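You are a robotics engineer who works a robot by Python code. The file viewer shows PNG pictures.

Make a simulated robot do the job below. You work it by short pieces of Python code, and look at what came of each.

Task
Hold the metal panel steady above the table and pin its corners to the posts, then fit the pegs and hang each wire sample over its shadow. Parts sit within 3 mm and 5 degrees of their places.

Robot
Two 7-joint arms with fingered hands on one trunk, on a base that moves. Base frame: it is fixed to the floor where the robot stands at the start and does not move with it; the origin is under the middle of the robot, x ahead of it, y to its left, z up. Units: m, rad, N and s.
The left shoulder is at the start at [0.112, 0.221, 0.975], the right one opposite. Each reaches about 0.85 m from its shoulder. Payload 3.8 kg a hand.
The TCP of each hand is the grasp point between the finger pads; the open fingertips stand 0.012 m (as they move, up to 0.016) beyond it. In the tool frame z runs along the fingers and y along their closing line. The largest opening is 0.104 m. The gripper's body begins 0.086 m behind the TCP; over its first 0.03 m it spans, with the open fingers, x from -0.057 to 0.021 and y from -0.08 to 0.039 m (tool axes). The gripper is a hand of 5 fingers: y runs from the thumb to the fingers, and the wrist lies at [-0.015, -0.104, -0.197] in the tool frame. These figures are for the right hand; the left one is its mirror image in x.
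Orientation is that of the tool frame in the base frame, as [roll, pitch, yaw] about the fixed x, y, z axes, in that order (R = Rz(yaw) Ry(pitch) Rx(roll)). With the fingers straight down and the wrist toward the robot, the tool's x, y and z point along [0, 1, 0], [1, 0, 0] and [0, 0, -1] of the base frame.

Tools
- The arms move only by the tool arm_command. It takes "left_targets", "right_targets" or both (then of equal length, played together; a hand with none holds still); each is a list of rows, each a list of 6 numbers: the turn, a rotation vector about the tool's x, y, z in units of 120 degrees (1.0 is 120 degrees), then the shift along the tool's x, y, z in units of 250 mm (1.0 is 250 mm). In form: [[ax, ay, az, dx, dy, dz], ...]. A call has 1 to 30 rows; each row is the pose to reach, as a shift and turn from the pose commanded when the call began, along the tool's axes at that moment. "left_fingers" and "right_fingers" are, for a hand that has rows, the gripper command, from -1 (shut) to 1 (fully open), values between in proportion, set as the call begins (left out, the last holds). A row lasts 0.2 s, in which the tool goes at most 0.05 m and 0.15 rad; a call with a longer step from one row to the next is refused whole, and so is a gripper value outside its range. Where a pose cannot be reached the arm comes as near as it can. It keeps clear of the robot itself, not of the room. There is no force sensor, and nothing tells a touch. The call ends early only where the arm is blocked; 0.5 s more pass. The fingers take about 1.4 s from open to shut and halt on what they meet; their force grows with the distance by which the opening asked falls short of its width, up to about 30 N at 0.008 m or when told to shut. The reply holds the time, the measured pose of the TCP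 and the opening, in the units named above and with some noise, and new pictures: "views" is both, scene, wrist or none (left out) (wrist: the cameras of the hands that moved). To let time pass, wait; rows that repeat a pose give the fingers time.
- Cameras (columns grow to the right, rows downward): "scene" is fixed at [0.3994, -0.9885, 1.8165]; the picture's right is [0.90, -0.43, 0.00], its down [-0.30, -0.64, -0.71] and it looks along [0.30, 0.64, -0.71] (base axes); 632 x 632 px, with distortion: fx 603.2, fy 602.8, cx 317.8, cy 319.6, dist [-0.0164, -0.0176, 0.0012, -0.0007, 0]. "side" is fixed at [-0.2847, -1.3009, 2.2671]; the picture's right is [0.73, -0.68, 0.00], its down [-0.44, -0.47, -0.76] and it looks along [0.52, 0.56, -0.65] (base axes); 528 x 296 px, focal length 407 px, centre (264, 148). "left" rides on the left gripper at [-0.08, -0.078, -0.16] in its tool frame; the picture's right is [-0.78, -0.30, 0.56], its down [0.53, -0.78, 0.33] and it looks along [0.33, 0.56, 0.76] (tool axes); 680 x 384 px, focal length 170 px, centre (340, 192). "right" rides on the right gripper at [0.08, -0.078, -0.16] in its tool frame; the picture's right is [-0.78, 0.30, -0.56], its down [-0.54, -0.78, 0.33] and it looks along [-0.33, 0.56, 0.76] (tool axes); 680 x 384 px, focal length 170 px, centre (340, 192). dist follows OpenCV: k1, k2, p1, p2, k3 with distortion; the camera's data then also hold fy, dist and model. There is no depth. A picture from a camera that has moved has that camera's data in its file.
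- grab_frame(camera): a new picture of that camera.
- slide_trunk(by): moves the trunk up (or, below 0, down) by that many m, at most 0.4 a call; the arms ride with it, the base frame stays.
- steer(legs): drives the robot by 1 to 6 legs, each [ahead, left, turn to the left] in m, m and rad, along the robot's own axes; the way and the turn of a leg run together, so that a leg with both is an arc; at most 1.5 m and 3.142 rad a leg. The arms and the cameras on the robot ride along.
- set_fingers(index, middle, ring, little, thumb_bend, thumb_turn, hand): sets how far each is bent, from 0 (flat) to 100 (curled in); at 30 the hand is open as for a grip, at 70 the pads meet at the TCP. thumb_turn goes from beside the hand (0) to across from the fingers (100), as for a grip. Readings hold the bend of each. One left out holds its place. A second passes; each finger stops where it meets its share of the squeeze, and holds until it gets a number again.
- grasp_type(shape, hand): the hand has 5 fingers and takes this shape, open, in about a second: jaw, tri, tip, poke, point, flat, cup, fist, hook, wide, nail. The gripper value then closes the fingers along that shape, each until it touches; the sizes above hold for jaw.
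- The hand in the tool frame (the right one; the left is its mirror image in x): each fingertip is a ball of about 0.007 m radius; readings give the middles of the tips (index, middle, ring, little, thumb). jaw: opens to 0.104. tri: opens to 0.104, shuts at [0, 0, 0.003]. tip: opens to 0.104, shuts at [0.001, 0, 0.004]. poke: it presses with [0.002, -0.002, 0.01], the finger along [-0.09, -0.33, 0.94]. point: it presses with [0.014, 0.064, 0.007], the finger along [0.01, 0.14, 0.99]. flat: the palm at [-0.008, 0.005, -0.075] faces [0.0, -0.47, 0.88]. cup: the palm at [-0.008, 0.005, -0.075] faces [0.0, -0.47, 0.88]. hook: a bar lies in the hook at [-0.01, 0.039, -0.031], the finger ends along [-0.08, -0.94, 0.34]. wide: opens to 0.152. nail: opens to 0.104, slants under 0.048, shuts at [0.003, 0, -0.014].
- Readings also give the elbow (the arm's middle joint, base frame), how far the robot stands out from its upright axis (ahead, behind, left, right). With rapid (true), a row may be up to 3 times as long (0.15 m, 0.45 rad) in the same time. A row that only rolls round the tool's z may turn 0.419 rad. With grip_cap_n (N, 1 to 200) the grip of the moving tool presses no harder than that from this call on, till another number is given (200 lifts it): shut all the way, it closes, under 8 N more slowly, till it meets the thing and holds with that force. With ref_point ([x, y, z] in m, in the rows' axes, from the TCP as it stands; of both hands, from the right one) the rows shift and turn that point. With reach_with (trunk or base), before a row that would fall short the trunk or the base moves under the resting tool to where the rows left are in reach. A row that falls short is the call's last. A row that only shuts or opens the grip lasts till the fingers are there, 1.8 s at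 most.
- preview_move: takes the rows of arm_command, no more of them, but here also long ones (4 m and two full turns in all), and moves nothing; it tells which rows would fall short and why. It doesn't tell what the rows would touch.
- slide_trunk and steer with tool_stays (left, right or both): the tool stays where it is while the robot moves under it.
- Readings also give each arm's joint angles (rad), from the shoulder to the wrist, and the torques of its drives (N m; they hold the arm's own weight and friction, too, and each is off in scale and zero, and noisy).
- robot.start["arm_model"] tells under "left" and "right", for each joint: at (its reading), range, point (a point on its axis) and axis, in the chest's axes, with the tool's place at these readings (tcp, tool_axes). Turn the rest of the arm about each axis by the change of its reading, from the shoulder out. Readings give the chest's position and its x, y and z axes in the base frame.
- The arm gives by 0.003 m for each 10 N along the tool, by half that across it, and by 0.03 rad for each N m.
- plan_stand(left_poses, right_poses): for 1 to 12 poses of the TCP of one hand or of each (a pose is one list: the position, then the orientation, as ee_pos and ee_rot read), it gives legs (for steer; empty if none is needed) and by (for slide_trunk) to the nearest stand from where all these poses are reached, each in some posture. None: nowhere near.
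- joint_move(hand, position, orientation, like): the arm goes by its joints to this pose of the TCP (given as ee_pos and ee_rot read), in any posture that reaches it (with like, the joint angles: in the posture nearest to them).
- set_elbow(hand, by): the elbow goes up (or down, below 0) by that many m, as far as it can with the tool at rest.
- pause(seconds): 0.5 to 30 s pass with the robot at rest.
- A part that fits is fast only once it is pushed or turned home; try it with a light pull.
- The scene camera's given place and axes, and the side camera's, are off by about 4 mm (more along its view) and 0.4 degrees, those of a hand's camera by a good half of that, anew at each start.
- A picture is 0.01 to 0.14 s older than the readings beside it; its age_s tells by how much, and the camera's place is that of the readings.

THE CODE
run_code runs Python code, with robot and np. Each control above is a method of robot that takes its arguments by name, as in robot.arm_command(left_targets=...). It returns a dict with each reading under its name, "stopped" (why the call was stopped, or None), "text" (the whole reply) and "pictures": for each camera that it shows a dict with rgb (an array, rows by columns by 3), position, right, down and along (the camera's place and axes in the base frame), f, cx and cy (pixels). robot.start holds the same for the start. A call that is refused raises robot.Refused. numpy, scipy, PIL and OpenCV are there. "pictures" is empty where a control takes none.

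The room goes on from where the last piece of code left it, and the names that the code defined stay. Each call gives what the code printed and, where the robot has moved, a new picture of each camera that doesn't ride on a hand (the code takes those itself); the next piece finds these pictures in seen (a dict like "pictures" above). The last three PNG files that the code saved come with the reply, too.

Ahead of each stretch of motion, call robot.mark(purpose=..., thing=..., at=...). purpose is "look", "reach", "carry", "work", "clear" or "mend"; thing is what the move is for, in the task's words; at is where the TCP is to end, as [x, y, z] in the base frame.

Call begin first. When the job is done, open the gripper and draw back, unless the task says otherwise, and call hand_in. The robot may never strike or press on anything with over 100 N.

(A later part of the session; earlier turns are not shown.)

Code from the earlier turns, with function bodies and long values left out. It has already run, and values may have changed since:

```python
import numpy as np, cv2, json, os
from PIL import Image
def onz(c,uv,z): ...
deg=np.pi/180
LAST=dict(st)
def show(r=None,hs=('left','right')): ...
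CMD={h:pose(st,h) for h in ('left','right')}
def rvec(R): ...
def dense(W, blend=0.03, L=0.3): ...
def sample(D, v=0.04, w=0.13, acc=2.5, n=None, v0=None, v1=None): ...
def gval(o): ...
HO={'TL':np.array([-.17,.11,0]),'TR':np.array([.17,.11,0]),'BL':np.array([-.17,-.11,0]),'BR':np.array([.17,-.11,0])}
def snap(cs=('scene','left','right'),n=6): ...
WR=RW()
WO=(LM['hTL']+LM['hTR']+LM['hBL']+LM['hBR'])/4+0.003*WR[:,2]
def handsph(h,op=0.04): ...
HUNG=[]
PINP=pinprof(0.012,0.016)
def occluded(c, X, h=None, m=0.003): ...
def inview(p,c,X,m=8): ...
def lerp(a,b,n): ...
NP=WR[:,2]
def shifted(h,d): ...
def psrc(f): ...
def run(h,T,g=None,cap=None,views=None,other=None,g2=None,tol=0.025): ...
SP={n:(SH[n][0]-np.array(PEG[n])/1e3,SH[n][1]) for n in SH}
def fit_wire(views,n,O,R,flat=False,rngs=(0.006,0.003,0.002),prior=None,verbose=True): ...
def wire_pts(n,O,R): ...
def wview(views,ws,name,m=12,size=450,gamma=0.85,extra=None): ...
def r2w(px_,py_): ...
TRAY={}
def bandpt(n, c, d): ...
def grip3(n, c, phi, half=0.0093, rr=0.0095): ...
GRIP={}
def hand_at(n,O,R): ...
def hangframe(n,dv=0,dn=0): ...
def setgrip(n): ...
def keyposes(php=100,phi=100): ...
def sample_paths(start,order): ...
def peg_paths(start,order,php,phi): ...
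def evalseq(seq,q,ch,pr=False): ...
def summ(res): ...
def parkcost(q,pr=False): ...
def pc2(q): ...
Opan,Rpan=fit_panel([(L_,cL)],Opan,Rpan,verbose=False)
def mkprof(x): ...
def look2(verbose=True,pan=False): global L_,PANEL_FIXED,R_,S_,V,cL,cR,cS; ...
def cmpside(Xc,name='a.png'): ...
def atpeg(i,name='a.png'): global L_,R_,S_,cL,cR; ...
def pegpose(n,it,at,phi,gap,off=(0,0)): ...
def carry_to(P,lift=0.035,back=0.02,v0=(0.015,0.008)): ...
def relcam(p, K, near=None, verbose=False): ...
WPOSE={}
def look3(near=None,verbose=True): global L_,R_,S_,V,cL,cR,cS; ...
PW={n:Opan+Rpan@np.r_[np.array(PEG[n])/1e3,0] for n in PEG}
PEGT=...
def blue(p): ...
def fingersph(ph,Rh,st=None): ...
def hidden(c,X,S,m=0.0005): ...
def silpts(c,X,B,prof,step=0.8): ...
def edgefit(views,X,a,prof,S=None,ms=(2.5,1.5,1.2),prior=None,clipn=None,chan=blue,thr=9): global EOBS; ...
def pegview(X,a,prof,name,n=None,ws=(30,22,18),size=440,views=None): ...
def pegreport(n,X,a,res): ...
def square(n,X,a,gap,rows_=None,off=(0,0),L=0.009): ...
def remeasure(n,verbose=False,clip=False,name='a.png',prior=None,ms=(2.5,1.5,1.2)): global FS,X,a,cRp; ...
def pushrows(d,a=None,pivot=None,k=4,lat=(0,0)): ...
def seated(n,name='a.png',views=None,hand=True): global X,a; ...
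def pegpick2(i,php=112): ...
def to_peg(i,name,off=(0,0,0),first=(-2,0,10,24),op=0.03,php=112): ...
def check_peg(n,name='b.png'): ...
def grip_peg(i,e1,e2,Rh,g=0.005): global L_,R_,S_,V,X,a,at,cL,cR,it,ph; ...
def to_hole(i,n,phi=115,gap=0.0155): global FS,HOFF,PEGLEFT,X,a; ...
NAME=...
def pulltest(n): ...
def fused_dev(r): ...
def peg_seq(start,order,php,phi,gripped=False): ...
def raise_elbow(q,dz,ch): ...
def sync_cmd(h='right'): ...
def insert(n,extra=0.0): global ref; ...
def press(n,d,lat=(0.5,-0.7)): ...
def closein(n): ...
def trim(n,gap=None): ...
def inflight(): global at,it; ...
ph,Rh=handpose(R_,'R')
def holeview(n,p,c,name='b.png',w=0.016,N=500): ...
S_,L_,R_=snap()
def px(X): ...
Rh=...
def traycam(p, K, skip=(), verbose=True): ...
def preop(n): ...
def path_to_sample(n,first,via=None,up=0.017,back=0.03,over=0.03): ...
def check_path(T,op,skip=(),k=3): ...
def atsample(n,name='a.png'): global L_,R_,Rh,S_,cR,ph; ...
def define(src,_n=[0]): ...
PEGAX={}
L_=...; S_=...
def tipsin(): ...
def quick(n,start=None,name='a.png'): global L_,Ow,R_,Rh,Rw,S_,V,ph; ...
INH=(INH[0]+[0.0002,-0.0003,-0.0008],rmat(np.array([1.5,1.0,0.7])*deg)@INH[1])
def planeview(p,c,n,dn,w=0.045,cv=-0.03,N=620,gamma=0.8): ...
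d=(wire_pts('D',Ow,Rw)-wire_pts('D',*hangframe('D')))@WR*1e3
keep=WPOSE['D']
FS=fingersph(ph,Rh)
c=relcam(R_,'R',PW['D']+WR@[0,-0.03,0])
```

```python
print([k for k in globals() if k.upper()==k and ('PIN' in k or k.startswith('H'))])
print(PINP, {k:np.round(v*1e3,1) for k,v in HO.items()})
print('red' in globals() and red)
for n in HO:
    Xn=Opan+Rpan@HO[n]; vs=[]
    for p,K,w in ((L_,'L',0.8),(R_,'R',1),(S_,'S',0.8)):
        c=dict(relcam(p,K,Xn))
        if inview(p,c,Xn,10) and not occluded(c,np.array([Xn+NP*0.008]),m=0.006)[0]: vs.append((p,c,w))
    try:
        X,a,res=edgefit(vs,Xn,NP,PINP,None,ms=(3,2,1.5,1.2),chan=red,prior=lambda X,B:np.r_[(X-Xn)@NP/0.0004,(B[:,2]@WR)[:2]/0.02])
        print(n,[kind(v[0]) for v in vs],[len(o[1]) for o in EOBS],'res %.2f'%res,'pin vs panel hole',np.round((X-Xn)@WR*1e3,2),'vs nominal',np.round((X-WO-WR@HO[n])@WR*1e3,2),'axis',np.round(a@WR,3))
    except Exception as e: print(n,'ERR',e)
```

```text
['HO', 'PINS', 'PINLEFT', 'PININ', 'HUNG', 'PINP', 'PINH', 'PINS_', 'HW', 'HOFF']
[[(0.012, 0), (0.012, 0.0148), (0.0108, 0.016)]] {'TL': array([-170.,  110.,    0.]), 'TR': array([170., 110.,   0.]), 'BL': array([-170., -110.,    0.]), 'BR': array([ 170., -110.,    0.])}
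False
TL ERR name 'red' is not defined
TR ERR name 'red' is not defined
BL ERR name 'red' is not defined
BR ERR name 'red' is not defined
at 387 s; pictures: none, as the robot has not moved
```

```python
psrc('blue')
def redc(p):
    if 'redc' not in p:
        f=p['f32']; p['redc']=(f[...,0]-np.maximum(f[...,1]*1.1,f[...,2])).astype(np.float32)
    return p['redc']
for n in HO:
    Xn=Opan+Rpan@HO[n]; vs=[]
    for p,K,w in ((L_,'L',0.8),(R_,'R',1),(S_,'S',0.8)):
        c=dict(relcam(p,K,Xn))
        if inview(p,c,Xn,10) and not occluded(c,np.array([Xn+NP*0.008]),m=0.006)[0]: vs.append((p,c,w))
    try:
        X,a,res=edgefit(vs,Xn,NP,PINP,None,ms=(3,2,1.5,1.2),chan=redc,prior=lambda X,B:np.r_[(X-Xn)@NP/0.0004,(B[:,2]@WR)[:2]/0.02])
        print(n,[kind(v[0]) for v in vs],[len(o[1]) for o in EOBS],'res %.2f'%res,'pin vs panel hole',np.round((X-Xn)@WR*1e3,2),'vs nominal',np.round((X-WO-WR@HO[n])@WR*1e3,2),'axis',np.round(a@WR,3))
    except Exception as e: print(n,'ERR',e)
for n in HUNG: check_hung(n,None,True)
Image.fromarray(R_['rgb']).resize((1360,768),Image.BICUBIC).save('a.png')
```

```text
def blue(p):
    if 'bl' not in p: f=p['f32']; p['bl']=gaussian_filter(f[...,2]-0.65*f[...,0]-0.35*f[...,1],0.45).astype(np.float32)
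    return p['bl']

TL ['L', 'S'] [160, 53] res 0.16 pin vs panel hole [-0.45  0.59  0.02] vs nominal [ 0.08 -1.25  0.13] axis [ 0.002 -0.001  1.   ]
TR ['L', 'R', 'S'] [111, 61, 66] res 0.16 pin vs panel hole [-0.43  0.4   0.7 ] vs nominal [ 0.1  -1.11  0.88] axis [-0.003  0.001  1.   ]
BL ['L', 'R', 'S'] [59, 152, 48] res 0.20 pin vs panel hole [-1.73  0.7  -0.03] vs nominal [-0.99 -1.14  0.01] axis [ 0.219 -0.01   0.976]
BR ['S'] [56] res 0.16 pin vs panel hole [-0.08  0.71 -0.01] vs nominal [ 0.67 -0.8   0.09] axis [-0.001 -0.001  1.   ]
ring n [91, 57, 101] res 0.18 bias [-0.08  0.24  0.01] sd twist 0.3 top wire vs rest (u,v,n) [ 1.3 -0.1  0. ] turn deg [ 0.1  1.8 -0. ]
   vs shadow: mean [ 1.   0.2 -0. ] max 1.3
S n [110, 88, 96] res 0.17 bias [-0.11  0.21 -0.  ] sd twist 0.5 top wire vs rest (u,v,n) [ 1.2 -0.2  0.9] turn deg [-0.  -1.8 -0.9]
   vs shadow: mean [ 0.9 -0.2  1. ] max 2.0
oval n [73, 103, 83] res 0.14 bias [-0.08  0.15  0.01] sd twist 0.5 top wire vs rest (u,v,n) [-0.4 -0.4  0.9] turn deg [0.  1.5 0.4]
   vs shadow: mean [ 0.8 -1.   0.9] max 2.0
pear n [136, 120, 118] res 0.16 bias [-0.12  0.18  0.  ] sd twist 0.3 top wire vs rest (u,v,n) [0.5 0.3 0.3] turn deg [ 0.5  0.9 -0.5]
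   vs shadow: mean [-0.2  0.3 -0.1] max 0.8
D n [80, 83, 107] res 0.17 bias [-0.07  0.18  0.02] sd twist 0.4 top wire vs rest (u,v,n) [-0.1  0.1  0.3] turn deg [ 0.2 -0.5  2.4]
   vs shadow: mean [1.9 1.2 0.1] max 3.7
at 387 s; pictures: a.png
```

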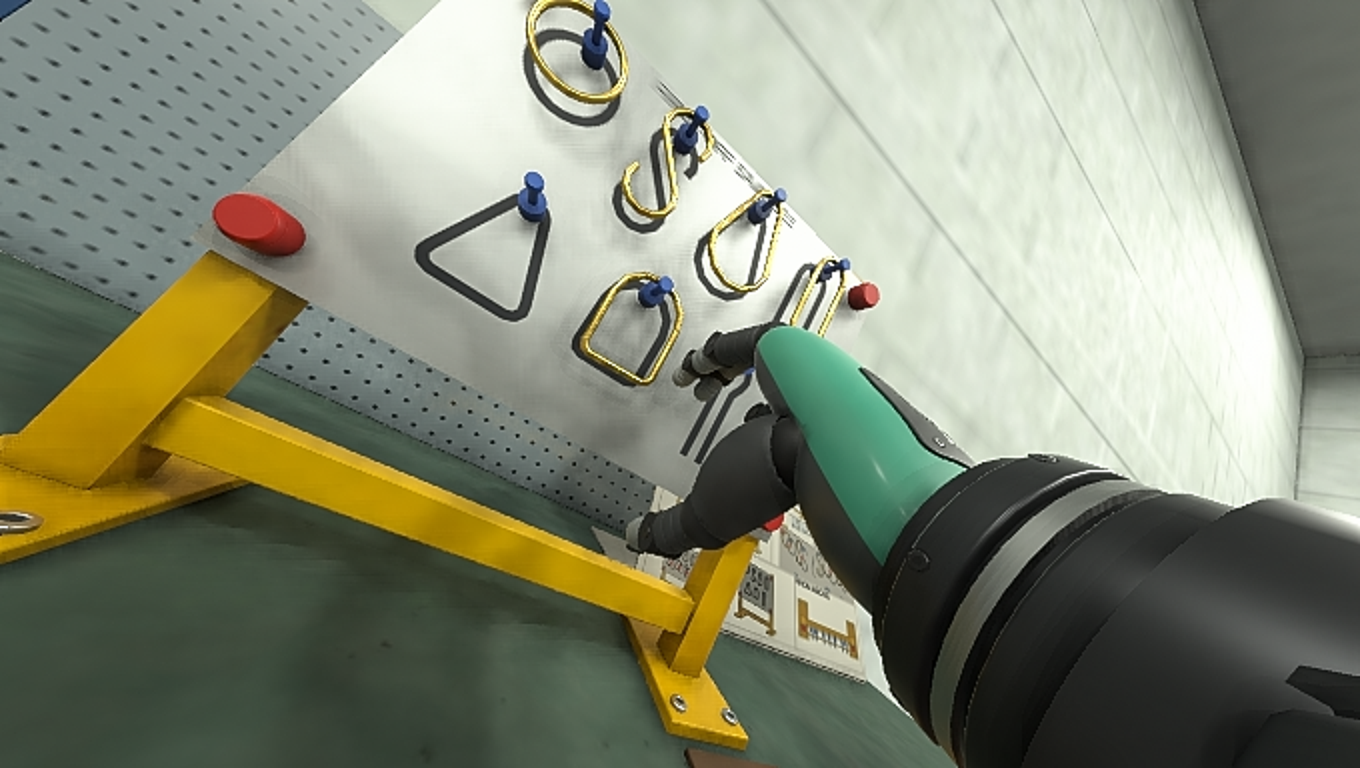

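```python
Ow,Rw=WPOSE['D']; INHD=(INH[0].copy(),INH[1].copy()); print(np.round(INH[0]*1e3,1),np.round(rvec(INH[1]@GRIP['D'][1])/deg,1))
HOFF=np.array([1.9,-3.1,-1.2])
G=hand_for(Ow,Rw); G=(G[0]-WR@HOFF/1e3,G[1]); p,R=CMD['right']
T=sample(dense([CMD['right'],(p+NP*0.018,R),(G[0]+NP*0.029,G[1]),(G[0]+NP*0.005,G[1])],[0.008,0.008]),v=0.04,v0=(0.012,0.002),v1=(0.008,0.004))
c,ok=check_path(T,0.082,skip=('HD',),k=0)
Hs=handsph('right',0.082); off=WR@HOFF/1e3
for n in ('D','pear','S'):
    Wn=wire_pts(n,*WPOSE[n]); dd=[(np.linalg.norm((P_+off+Hs[:,:3]@R_h.T)[:,None]-Wn[None],axis=2)-Hs[:,3:4]-0.0025).min()*1e3 for P_,R_h in T]; print(n,np.round(dd).astype(int))
print(np.round([(t[0]+off+t[1]@np.array(LAST['right_fingertips'][0])-neck('D'))@WR*1e3 for t in T]))
assert ok and c>0.003
robot.mark(purpose='mend',thing='wire sample: D ring',at=[float(x) for x in G[0]])
run('right',T); t,w=atpanel('D',grip=False,start=WPOSE['D']); print(tipsin())
G=hand_for(Ow,Rw); print('to go',np.round((G[0]-ph)@WR*1e3,1),np.round(rvec(G[1]@Rh.T)@WR/deg,1))
```

```text
[ 0.  30.6  1.8] [-0.7  1.   0.3]
 n 9 end [ 0.98  0.39 -1.59  1.2  -1.25 -1.48  2.15] margin 0.50 maxdq 0.11 travel 1.5 min|j6| 1.34 err 0.0000 elbow [ 0.44 -0.42  1.11]
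clear mm: Hpear 6@8, PD 6@8, HS 9@8, panel 17@8, rack 26@5, Pcotter 31@0
every row is in reach
right fingertips at the last pose, as now bent (base frame): [[0.813, -0.16, 1.112], [0.812, -0.178, 1.113], [0.75, -0.192, 1.059], [0.743, -0.203, 1.059], [0.81, -0.173, 1.016]]
D [ 8 13 16 16 16 14  6  4  4]
pear [59 64 61 46 33 23 18 17 16]
S [88 92 83 63 41 24 19 18 18]
[[ 40. -45.  11.]
 [ 40. -45.  19.]
 [ 30. -32.  26.]
 [ 15. -13.  26.]
 [ -0.   6.  26.]
 [-10.  18.  19.]
 [-10.  18.   9.]
 [-10.  18.   4.]
 [-10.  18.   3.]]
D n [91, 88, 77] res 0.14 bias [-0.06 -0.01  0.21] sd twist 0.4 top wire vs rest (u,v,n) [ 0.1 -0.   0.1] turn deg [-0.  -0.3  2.2]
[[-9.4, 17.9, 3.1], [8.9, 17.8, 3.9], [0.9, -79.0, 5.7]]
to go [-0.2 -0.6 -5.7] [-0.1  0.5 -0.6]
at 389 s; pictures: scene, side, a.png
```

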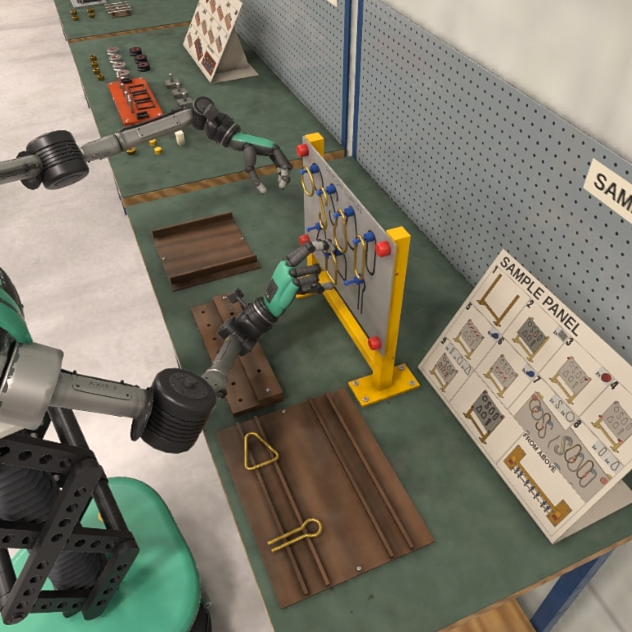

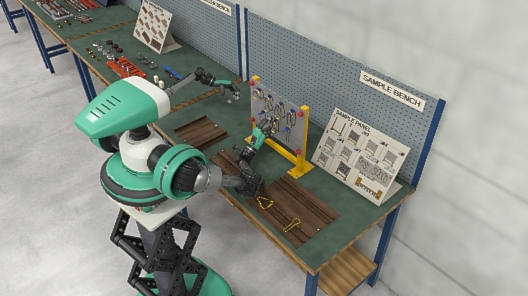

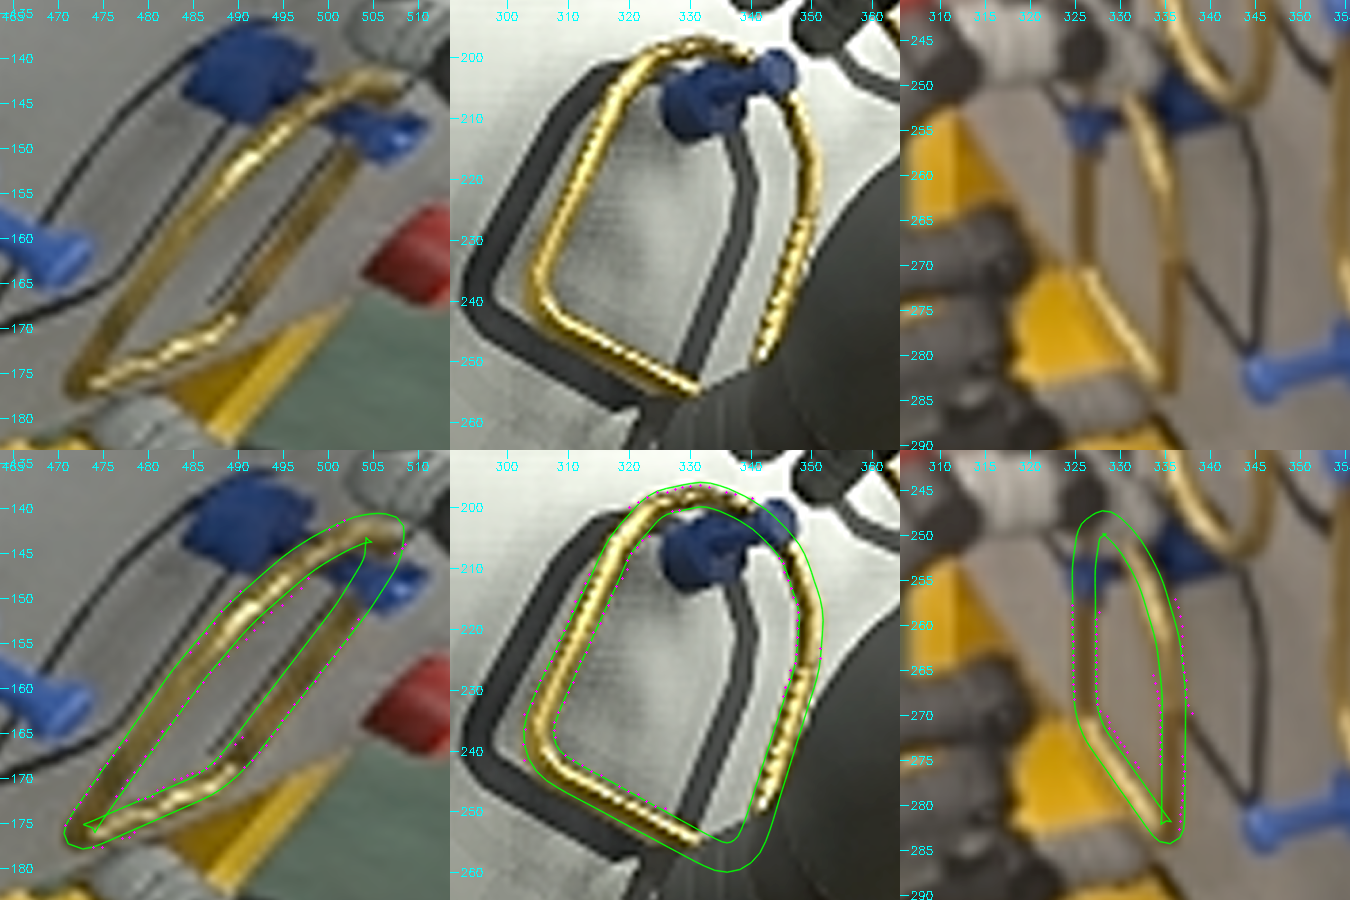

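```python
T=[shifted('right',(-0.3,0,-3.5)),shifted('right',(-0.5,0,-6))]
robot.mark(purpose='reach',thing='wire sample: '+NAME['D'],at=[float(x) for x in T[-1][0]])
run('right',T)
run('right',[CMD['right']],g=gval(GRIP['D'][2]-0.012),cap=8)
show(hs=('right',))
t,w=atpanel('D',start=WPOSE['D'])
```

```text
right [ 0.8125 -0.17    1.0666] [1.581 0.051 1.501] open 0.0512  dev mm [-1.5  0.4  1.4] mrad [-4.  4. -3.]
   q [0.986, 0.38, -1.592, 1.176, -1.244, -1.47, 2.147] tau [15.38, 0.23, 5.42, 1.83, -0.61, -0.47, -0.06] bend [50.0, 50.0, 99.0, 99.0, 49.0, 100.0]
t 391.2 base [0.1546, -0.1506, 0.134] chest [0.1356, -0.1515, 1.2784] [0.9906, 0.1326, -0.0321]
Traceback (most recent call last):
  File "code266", line 6, in <module>
    t,w=atpanel('D',start=WPOSE['D'])
        ~~~~~~~^^^^^^^^^^^^^^^^^^^^^^
  File "code118", line 26, in fit_wire
    s=least_squares(f,np.zeros(6),loss='cauchy',x_scale=[.001]*3+[.02]*3); O,R=mk(s.x)
  File "code118", line 25, in f
    return np.concatenate(r)
           ~~~~~~~~~~~~~~^^^
ValueError: need at least one array to concatenate
at 392 s; pictures: scene, side
```

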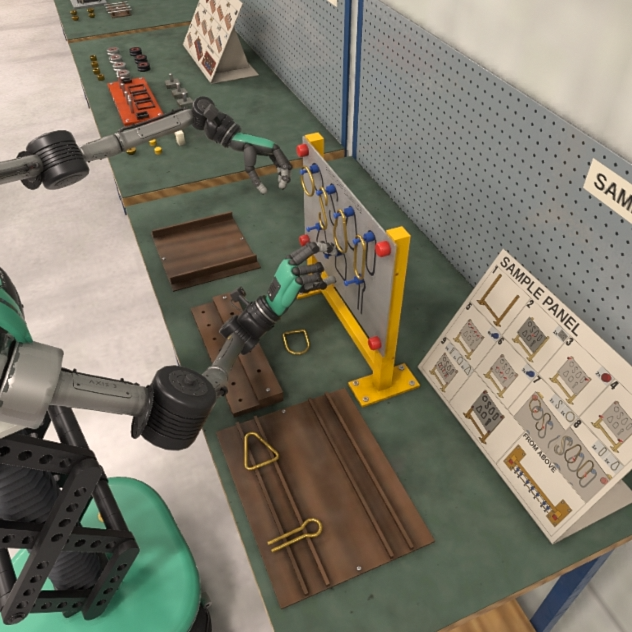

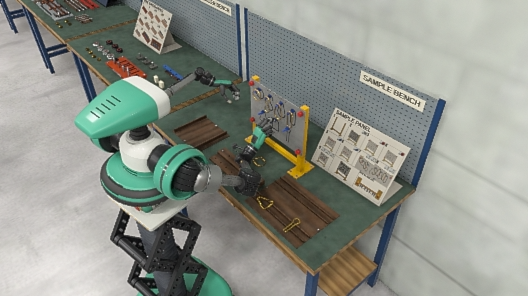

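```python
from PIL import Image
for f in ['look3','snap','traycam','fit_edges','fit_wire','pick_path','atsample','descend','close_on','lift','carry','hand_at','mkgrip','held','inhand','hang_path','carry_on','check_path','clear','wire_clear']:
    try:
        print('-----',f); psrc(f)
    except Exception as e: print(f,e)
s=robot.grab_frame(camera='scene')['pictures']['scene']
Image.fromarray(s['rgb'][200:420,220:440]).resize((1100,1100),Image.BICUBIC).save('a.png')
l=robot.grab_frame(camera='left')['pictures']['left']; r=robot.grab_frame(camera='right')['pictures']['right']
Image.fromarray(l['rgb']).resize((1360,768),Image.BICUBIC).save('b.png')
Image.fromarray(r['rgb']).resize((1360,768),Image.BICUBIC).save('c.png')
```

```text
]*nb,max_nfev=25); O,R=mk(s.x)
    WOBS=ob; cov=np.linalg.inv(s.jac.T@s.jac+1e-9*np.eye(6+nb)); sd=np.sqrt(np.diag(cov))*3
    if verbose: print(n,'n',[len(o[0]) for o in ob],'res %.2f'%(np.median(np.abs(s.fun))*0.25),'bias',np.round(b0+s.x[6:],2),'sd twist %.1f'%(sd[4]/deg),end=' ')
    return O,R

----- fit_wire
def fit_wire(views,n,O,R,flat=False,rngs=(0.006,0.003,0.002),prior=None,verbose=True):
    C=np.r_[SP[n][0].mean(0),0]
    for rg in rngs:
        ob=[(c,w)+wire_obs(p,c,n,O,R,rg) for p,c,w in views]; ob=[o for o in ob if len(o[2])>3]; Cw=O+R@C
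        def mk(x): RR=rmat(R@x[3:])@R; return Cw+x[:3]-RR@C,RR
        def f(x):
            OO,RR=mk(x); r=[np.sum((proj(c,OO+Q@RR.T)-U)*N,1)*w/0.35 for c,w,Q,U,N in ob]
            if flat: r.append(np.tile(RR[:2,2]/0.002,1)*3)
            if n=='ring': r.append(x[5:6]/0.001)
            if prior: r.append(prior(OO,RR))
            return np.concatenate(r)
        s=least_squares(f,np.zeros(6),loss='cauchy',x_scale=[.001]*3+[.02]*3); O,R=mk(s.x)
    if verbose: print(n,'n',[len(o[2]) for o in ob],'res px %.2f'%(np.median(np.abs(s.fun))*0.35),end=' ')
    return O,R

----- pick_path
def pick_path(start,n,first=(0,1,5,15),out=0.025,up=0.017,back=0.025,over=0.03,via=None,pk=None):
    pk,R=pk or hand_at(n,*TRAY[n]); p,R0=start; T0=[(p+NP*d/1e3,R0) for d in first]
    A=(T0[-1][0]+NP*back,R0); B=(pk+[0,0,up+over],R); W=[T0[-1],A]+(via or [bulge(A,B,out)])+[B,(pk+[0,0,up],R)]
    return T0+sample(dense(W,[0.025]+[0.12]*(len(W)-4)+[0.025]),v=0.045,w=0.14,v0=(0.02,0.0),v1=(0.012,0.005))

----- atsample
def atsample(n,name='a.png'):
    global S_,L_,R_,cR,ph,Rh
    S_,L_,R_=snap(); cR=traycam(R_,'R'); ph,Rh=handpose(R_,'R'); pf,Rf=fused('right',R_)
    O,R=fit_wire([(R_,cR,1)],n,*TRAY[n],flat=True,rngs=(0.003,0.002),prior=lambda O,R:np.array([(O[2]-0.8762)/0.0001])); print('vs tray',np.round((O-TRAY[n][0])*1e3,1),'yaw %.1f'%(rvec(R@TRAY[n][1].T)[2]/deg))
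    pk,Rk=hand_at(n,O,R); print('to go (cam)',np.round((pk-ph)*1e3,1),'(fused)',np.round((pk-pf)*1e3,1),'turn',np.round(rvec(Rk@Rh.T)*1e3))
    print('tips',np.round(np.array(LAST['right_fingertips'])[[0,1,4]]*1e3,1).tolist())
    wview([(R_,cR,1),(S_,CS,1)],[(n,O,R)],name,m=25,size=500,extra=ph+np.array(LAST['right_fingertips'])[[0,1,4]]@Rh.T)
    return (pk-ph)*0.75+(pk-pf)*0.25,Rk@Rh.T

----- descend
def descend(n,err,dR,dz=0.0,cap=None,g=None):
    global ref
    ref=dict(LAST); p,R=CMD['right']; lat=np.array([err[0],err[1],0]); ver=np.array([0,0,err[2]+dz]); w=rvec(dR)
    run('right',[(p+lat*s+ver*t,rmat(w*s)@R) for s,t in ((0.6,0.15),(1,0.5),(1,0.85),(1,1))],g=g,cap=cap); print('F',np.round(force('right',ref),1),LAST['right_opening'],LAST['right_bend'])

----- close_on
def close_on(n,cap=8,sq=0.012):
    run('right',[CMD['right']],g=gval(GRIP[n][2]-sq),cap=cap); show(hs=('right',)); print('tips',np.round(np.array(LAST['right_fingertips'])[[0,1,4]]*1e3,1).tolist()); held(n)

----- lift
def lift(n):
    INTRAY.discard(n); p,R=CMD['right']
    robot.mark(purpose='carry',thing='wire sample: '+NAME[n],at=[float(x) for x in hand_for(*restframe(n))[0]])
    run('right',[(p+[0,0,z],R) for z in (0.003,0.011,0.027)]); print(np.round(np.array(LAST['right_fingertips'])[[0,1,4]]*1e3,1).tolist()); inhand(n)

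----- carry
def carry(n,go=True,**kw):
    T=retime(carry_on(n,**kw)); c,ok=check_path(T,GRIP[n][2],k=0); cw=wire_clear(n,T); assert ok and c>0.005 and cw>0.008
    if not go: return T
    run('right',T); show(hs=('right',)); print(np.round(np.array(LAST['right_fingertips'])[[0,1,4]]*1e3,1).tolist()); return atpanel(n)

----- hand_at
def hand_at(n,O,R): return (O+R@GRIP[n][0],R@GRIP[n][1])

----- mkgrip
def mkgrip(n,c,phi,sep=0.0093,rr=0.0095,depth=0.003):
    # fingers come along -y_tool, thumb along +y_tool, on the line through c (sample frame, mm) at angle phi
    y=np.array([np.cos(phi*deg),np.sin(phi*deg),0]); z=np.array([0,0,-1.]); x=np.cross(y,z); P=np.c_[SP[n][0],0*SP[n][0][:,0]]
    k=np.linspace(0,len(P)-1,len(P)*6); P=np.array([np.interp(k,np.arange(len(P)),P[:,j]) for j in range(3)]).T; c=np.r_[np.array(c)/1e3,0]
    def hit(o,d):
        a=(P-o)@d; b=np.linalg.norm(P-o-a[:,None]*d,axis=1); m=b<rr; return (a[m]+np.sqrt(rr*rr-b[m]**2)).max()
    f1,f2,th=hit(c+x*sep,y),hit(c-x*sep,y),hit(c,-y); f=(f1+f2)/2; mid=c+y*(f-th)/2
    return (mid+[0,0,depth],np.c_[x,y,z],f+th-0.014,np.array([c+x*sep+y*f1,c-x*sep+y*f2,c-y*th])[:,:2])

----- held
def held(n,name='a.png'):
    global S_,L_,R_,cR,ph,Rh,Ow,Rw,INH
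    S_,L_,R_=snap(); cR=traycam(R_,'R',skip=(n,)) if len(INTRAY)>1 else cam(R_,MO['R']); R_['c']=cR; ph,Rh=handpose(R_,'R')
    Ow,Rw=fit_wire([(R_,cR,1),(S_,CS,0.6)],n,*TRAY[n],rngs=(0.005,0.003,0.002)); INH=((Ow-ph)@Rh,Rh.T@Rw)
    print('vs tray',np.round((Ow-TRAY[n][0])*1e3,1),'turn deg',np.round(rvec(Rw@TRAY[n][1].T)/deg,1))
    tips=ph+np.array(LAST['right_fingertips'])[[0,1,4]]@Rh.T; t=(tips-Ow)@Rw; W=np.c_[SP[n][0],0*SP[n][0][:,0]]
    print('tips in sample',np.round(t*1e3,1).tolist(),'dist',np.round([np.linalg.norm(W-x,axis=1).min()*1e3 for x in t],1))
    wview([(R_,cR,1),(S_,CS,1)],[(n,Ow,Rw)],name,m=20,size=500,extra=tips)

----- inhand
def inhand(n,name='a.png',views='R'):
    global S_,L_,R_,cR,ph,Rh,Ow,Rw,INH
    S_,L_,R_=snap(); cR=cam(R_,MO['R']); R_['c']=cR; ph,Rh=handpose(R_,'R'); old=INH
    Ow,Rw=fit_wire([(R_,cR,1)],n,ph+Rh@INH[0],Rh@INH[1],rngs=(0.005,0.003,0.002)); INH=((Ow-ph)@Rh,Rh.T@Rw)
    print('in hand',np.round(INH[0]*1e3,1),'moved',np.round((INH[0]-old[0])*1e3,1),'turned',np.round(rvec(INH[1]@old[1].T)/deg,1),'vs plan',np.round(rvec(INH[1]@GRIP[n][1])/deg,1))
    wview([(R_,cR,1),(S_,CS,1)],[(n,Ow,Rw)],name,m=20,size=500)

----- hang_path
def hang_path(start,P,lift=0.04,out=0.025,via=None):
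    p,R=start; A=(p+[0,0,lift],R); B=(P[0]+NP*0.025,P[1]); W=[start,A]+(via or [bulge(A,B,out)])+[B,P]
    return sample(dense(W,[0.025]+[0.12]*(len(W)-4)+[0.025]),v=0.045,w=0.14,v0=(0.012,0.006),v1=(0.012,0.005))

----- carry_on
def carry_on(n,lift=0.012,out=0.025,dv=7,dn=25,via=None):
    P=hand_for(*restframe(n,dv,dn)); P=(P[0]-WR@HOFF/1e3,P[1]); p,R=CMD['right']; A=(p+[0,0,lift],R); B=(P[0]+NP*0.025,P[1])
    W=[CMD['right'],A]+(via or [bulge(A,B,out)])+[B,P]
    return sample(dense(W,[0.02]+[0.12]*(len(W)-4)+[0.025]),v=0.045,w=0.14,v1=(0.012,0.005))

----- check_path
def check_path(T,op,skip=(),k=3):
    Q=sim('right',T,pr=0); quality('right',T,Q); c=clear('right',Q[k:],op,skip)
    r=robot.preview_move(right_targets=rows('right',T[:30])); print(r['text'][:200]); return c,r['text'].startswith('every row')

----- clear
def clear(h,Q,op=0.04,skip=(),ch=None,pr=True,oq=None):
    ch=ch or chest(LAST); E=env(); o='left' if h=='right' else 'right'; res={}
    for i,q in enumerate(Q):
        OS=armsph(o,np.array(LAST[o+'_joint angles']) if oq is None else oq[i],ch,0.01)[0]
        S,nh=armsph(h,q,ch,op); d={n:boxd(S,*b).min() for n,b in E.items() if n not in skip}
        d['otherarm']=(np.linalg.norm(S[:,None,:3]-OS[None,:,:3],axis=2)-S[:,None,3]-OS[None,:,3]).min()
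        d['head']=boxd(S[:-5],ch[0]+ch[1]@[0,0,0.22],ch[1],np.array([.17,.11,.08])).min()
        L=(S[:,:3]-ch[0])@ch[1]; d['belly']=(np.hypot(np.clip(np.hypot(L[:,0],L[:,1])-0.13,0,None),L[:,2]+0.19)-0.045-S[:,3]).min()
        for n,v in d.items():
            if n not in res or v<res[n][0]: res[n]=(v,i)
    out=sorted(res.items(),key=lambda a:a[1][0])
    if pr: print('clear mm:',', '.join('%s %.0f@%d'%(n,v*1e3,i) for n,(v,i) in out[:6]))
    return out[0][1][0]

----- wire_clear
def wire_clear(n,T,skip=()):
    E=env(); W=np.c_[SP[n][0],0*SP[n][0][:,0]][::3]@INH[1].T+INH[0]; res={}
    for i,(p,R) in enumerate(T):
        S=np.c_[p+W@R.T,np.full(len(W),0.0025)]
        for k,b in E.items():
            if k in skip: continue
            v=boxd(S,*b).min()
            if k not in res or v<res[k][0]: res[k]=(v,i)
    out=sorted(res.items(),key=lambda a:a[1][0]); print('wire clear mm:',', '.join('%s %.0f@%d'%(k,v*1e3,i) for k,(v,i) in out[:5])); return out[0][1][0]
at 392 s; pictures: a.png, b.png, c.png
```

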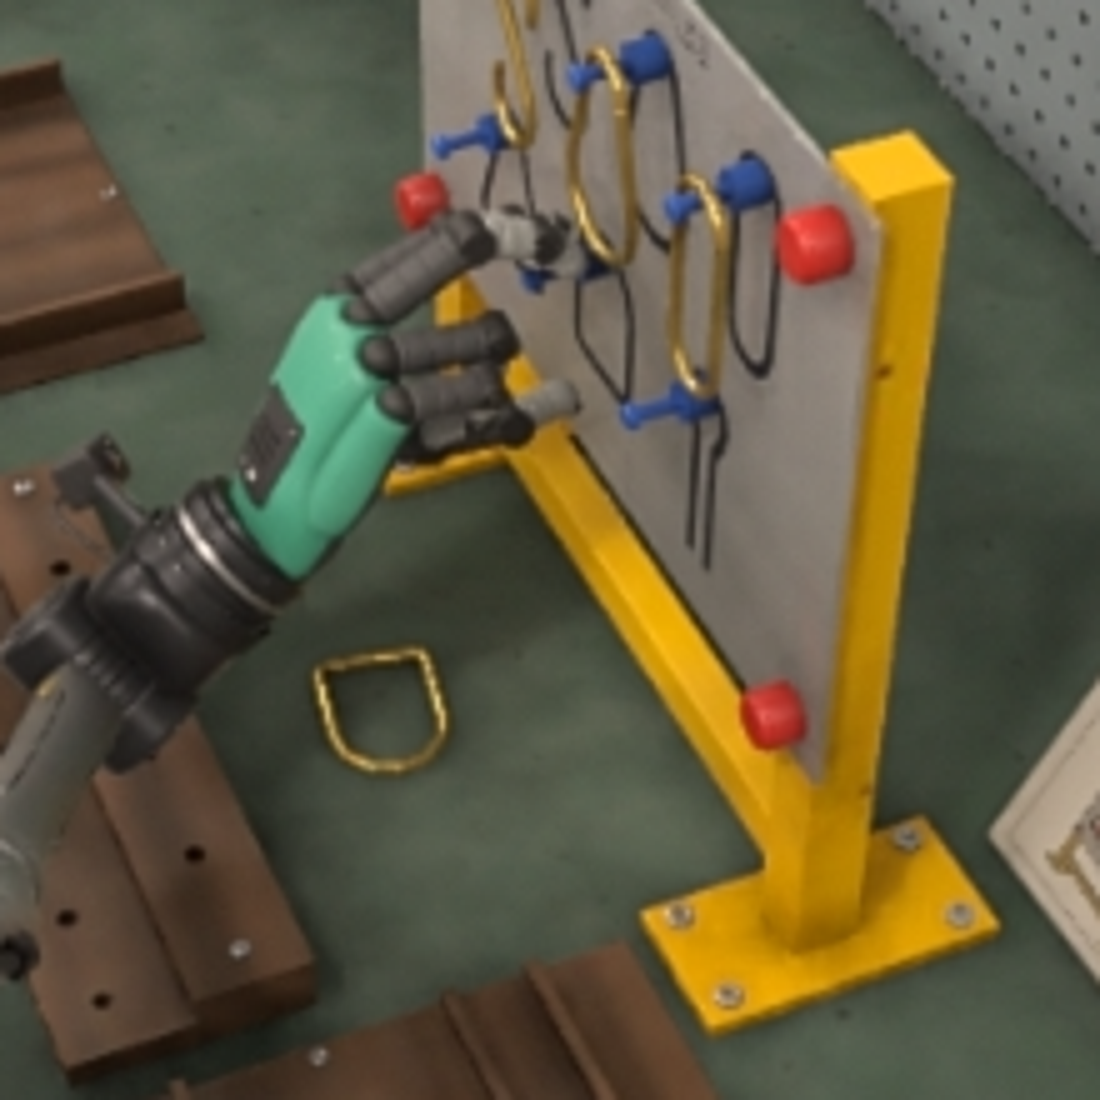

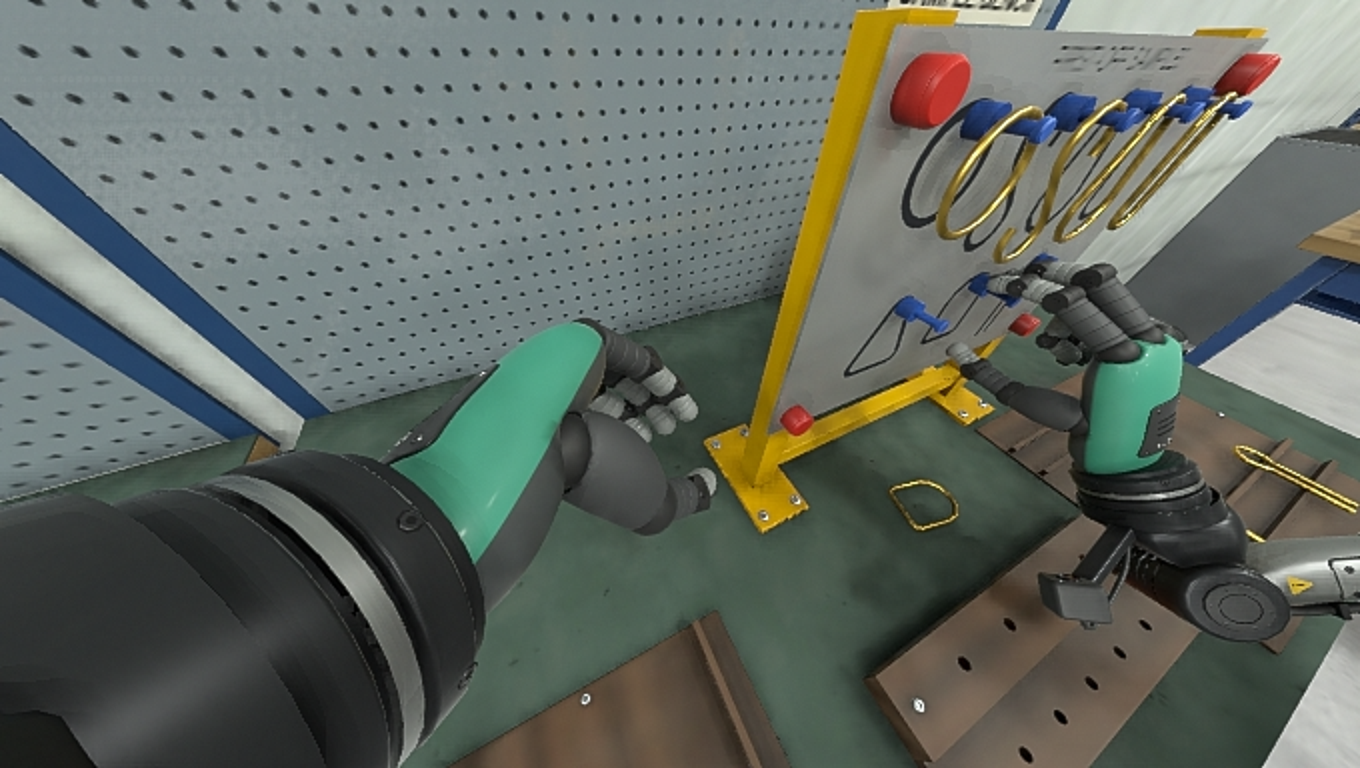

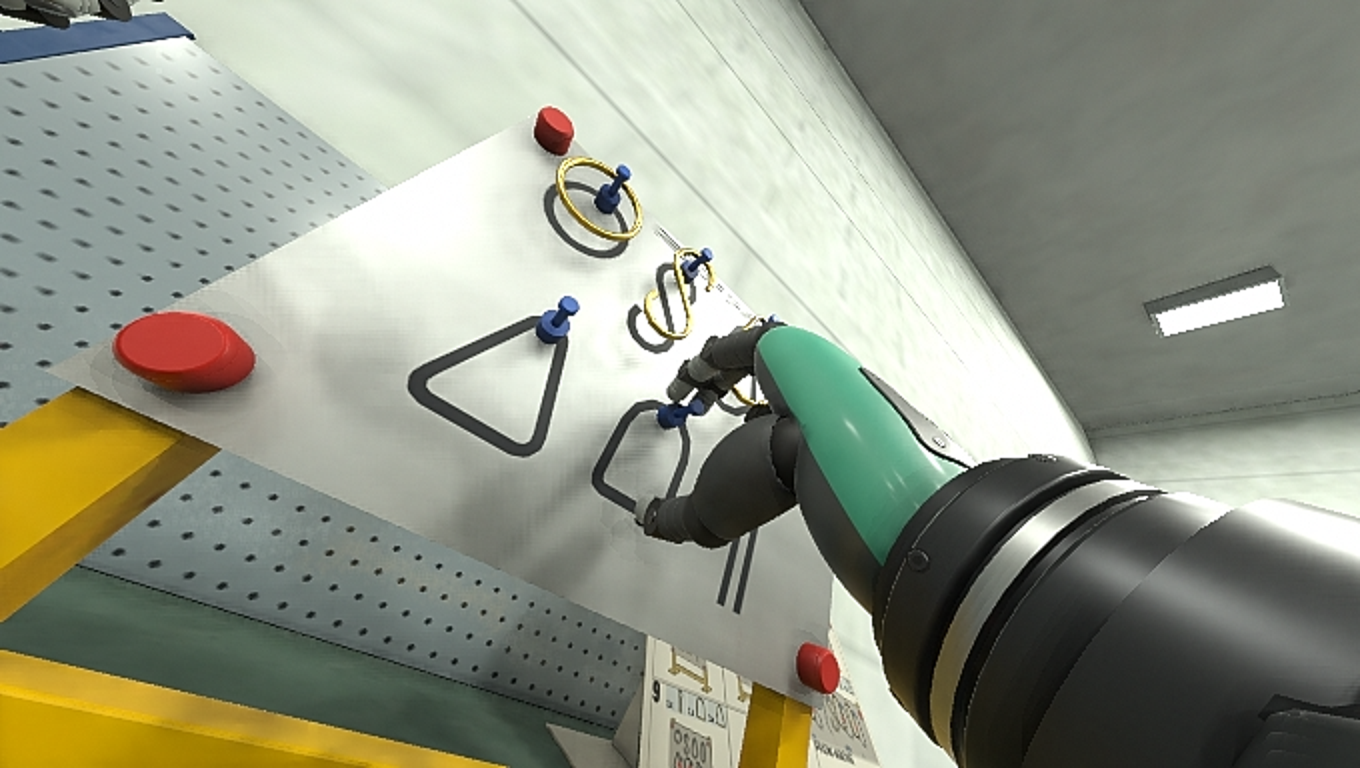

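```python
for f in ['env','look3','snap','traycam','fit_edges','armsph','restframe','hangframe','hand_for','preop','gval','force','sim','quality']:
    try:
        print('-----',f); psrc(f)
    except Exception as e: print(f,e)
P=SP['D'][0]; print(P.min(0),P.max(0),len(P),SP['D'][1:]); print(TRAY['D'])
HUNG.remove('D')
S_,L_,R_=snap()
for n in HUNG: check_hung(n,None,False)
```

```text
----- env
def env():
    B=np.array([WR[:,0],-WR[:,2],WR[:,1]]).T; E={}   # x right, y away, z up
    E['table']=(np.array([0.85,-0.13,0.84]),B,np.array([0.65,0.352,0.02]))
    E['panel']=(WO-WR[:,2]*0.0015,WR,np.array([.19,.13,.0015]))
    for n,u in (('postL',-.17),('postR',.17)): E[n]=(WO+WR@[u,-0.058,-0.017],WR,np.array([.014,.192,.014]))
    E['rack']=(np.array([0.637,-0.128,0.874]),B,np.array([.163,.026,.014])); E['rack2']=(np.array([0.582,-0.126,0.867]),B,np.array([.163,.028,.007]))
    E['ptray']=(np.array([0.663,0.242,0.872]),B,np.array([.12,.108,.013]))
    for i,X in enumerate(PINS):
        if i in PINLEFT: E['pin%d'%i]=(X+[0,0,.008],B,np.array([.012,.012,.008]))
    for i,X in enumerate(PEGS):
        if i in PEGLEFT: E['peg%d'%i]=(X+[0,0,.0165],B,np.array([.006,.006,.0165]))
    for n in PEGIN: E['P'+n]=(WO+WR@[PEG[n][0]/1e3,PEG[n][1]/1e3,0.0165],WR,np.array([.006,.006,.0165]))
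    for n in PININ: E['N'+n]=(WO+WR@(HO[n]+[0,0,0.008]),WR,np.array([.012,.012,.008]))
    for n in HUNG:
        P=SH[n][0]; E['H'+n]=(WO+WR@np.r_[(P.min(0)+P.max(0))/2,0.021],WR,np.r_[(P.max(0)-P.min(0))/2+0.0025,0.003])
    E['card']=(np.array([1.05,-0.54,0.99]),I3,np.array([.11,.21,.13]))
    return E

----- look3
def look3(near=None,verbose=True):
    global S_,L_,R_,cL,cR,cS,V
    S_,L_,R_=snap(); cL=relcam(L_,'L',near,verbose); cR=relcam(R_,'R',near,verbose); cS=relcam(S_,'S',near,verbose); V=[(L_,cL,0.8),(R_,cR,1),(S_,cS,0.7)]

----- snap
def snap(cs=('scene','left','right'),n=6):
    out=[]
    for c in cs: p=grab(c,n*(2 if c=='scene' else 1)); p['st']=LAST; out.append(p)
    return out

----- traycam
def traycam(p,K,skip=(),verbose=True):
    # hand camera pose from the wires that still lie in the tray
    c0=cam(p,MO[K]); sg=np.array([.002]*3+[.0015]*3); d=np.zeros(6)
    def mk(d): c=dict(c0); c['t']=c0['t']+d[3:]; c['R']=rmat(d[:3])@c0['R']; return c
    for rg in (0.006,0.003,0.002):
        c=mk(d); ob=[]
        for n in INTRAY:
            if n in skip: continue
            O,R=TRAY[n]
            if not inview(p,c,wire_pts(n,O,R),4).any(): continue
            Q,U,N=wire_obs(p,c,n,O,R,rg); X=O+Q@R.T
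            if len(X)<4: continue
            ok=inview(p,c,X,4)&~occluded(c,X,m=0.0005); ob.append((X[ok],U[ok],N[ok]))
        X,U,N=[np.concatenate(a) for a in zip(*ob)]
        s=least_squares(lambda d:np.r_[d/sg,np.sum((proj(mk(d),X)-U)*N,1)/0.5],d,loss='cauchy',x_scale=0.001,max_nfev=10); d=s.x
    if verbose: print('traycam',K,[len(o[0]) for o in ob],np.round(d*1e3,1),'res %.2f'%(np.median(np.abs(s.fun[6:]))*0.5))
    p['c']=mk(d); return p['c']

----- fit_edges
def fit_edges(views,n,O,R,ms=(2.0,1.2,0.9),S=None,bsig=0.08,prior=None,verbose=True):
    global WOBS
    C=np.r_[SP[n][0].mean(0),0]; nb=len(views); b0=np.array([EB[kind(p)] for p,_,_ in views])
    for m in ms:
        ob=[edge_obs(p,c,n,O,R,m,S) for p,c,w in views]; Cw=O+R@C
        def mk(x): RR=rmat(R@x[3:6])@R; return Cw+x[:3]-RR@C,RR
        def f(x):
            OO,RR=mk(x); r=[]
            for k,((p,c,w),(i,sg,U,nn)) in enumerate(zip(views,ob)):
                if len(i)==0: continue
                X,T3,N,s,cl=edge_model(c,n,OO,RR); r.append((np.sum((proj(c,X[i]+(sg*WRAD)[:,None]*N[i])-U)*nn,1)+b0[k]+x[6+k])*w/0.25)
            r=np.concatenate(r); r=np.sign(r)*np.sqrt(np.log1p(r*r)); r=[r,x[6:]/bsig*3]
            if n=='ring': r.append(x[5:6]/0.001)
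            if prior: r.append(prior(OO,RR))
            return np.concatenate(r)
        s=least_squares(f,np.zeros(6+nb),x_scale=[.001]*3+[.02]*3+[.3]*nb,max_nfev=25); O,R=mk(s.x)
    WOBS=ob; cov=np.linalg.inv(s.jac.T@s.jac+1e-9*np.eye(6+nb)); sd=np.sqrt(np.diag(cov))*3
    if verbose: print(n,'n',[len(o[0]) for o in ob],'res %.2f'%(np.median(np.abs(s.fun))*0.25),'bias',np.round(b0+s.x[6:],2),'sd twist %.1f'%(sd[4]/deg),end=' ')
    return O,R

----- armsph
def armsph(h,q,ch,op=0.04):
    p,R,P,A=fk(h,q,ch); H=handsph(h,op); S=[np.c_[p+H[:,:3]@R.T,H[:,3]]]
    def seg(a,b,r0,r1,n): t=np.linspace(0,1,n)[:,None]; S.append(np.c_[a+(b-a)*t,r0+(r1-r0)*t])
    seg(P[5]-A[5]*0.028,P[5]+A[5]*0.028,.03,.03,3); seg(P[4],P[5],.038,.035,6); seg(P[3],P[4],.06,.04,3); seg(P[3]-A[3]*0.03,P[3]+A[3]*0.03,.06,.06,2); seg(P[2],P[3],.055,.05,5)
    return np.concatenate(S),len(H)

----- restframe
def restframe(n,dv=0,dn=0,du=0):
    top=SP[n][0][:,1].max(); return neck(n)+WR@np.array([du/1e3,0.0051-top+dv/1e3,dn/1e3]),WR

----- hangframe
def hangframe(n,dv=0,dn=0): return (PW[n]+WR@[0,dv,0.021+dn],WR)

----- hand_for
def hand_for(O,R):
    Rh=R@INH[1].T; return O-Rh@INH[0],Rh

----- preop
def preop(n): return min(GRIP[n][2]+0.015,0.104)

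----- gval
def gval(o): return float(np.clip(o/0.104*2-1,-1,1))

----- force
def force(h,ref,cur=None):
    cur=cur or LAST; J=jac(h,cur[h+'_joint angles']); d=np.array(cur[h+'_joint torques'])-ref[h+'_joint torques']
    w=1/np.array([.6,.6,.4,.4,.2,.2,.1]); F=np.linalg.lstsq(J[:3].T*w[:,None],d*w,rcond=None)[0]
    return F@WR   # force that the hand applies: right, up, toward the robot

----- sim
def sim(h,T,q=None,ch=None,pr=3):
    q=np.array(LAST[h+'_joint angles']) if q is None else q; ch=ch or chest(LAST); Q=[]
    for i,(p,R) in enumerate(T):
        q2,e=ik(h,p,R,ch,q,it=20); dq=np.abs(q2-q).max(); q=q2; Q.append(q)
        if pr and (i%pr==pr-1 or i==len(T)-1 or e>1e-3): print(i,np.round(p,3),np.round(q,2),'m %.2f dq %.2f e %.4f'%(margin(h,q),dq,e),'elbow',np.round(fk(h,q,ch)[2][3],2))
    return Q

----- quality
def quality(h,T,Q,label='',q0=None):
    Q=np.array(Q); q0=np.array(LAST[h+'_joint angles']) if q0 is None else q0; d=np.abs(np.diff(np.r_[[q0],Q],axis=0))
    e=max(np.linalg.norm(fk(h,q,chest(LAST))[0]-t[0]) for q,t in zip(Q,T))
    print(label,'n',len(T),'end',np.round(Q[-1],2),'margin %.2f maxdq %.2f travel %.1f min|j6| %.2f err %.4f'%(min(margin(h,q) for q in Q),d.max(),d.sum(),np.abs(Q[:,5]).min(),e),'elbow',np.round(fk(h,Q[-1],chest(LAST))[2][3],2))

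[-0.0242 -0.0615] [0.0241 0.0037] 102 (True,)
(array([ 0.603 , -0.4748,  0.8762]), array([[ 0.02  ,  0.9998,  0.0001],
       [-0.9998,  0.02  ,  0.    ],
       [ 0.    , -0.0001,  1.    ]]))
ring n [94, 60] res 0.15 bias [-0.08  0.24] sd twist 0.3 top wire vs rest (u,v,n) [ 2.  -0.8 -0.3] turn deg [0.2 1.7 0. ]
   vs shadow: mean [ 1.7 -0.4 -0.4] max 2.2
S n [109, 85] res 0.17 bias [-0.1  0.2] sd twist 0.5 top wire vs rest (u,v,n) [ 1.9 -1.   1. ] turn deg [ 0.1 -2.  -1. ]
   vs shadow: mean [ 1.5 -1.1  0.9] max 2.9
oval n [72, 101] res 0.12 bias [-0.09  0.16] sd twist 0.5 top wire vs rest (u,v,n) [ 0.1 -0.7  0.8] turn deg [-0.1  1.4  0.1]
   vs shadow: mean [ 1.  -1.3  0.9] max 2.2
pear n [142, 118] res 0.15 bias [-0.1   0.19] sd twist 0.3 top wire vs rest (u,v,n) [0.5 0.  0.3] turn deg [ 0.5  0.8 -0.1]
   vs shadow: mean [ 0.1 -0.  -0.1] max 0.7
at 392 s; pictures: none, as the robot has not moved
```

```python
print('WRAD',WRAD)
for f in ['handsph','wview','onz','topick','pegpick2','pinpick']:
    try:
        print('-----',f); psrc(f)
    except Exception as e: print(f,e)
WPOSE.pop('D',None)
near=np.array([0.75,-0.17,0.9]); cL=relcam(L_,'L',near); cS=relcam(S_,'S',near)
# corners of the flat side and apex in the scene picture
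pts=np.array([[320,668],[422,650],[385,768]])/5+[220,200]-0.4
X=np.array([onz(cS,p,0.8622) for p in pts]); print(X)
ptl=np.array([[892,488],[918,530],[945,492]])/2-0.25
print(np.array([onz(cL,p,0.8622) for p in ptl]))
```

```text
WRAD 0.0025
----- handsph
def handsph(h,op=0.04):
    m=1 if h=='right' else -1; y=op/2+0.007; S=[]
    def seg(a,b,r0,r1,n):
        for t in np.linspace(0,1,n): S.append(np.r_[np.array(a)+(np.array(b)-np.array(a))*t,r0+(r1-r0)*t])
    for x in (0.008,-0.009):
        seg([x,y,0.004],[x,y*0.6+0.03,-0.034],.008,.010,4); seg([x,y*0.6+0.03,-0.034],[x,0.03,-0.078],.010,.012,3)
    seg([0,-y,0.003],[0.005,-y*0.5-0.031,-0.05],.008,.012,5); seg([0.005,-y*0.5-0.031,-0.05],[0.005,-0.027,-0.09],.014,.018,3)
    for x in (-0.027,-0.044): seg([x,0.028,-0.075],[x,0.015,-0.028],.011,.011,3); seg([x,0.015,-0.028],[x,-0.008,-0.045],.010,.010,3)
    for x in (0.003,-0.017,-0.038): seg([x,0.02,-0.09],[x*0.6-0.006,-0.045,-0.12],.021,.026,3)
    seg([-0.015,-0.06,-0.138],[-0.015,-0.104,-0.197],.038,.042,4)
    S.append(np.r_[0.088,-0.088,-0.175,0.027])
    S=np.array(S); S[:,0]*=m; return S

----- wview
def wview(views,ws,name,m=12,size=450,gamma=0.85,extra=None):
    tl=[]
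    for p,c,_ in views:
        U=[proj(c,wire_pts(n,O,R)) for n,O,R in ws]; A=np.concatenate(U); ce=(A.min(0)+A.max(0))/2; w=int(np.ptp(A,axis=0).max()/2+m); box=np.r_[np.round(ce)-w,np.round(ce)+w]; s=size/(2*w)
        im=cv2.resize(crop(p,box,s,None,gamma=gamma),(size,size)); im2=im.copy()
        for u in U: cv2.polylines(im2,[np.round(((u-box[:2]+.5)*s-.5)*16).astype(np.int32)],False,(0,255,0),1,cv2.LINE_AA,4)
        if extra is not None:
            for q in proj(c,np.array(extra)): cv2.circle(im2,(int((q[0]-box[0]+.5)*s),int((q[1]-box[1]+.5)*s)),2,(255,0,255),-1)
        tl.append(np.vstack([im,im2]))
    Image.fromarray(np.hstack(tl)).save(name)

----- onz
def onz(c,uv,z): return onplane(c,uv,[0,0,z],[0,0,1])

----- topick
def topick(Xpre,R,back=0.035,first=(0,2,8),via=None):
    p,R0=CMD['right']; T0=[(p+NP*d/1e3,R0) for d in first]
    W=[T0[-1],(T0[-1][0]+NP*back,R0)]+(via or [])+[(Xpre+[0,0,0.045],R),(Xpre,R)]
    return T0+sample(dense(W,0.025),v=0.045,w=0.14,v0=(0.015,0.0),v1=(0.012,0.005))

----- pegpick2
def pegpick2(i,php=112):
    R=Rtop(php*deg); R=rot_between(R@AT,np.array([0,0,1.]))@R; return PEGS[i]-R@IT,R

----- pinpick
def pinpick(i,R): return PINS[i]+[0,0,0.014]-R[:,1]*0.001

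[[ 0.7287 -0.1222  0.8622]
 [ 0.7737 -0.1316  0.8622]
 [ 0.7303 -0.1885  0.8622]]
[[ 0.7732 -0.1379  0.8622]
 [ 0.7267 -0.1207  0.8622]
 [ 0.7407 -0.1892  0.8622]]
at 392 s; pictures: none, as the robot has not moved
```

```python
mid=(X[0]+X[1])/2; yv=X[2]-mid; yv[2]=0; yv/=np.linalg.norm(yv)
xv=X[0]-X[1]; xv/=np.linalg.norm(xv); yv=np.cross([0,0,1.],xv)
print(xv,yv)
R0=np.c_[xv,yv,[0,0,1.]]; O0=mid+yv*0.0615; O0[2]=0.8625
vs=[(L_,cL,1),(S_,cS,1)]
O,R=fit_wire(vs,'D',O0,R0,flat=True,rngs=(0.008,0.005,0.003,0.002)); print(O,rvec(R)/deg)
O2,R2=fit_edges(vs,'D',O,R,ms=(2.2,1.4,1.0)); print(O2,rvec(R2)/deg)
wview(vs,[('D',O2,R2)],'a.png',m=15,size=520)
Cw=O2+R2@np.r_[SP['D'][0].mean(0),0]; print('centre',Cw,'flat mid',O2+R2@[0,-0.0615,0])
```

```text
[-0.9792  0.2029  0.    ] [-0.2029 -0.9792  0.    ]
D n [102, 101] res px 0.10 [ 0.7367 -0.1858  0.862 ] [  0.0077   0.0099 166.7741]
D n [4, 0] res 0.00 bias [-0.08  0.22] sd twist 180429.4 [ 0.7596 -0.1838  0.8773] [  42.1404   33.7952 -100.1701]
centre [ 0.7295 -0.175   0.8782] flat mid [ 0.7006 -0.1665  0.879 ]
at 392 s; pictures: a.png
```

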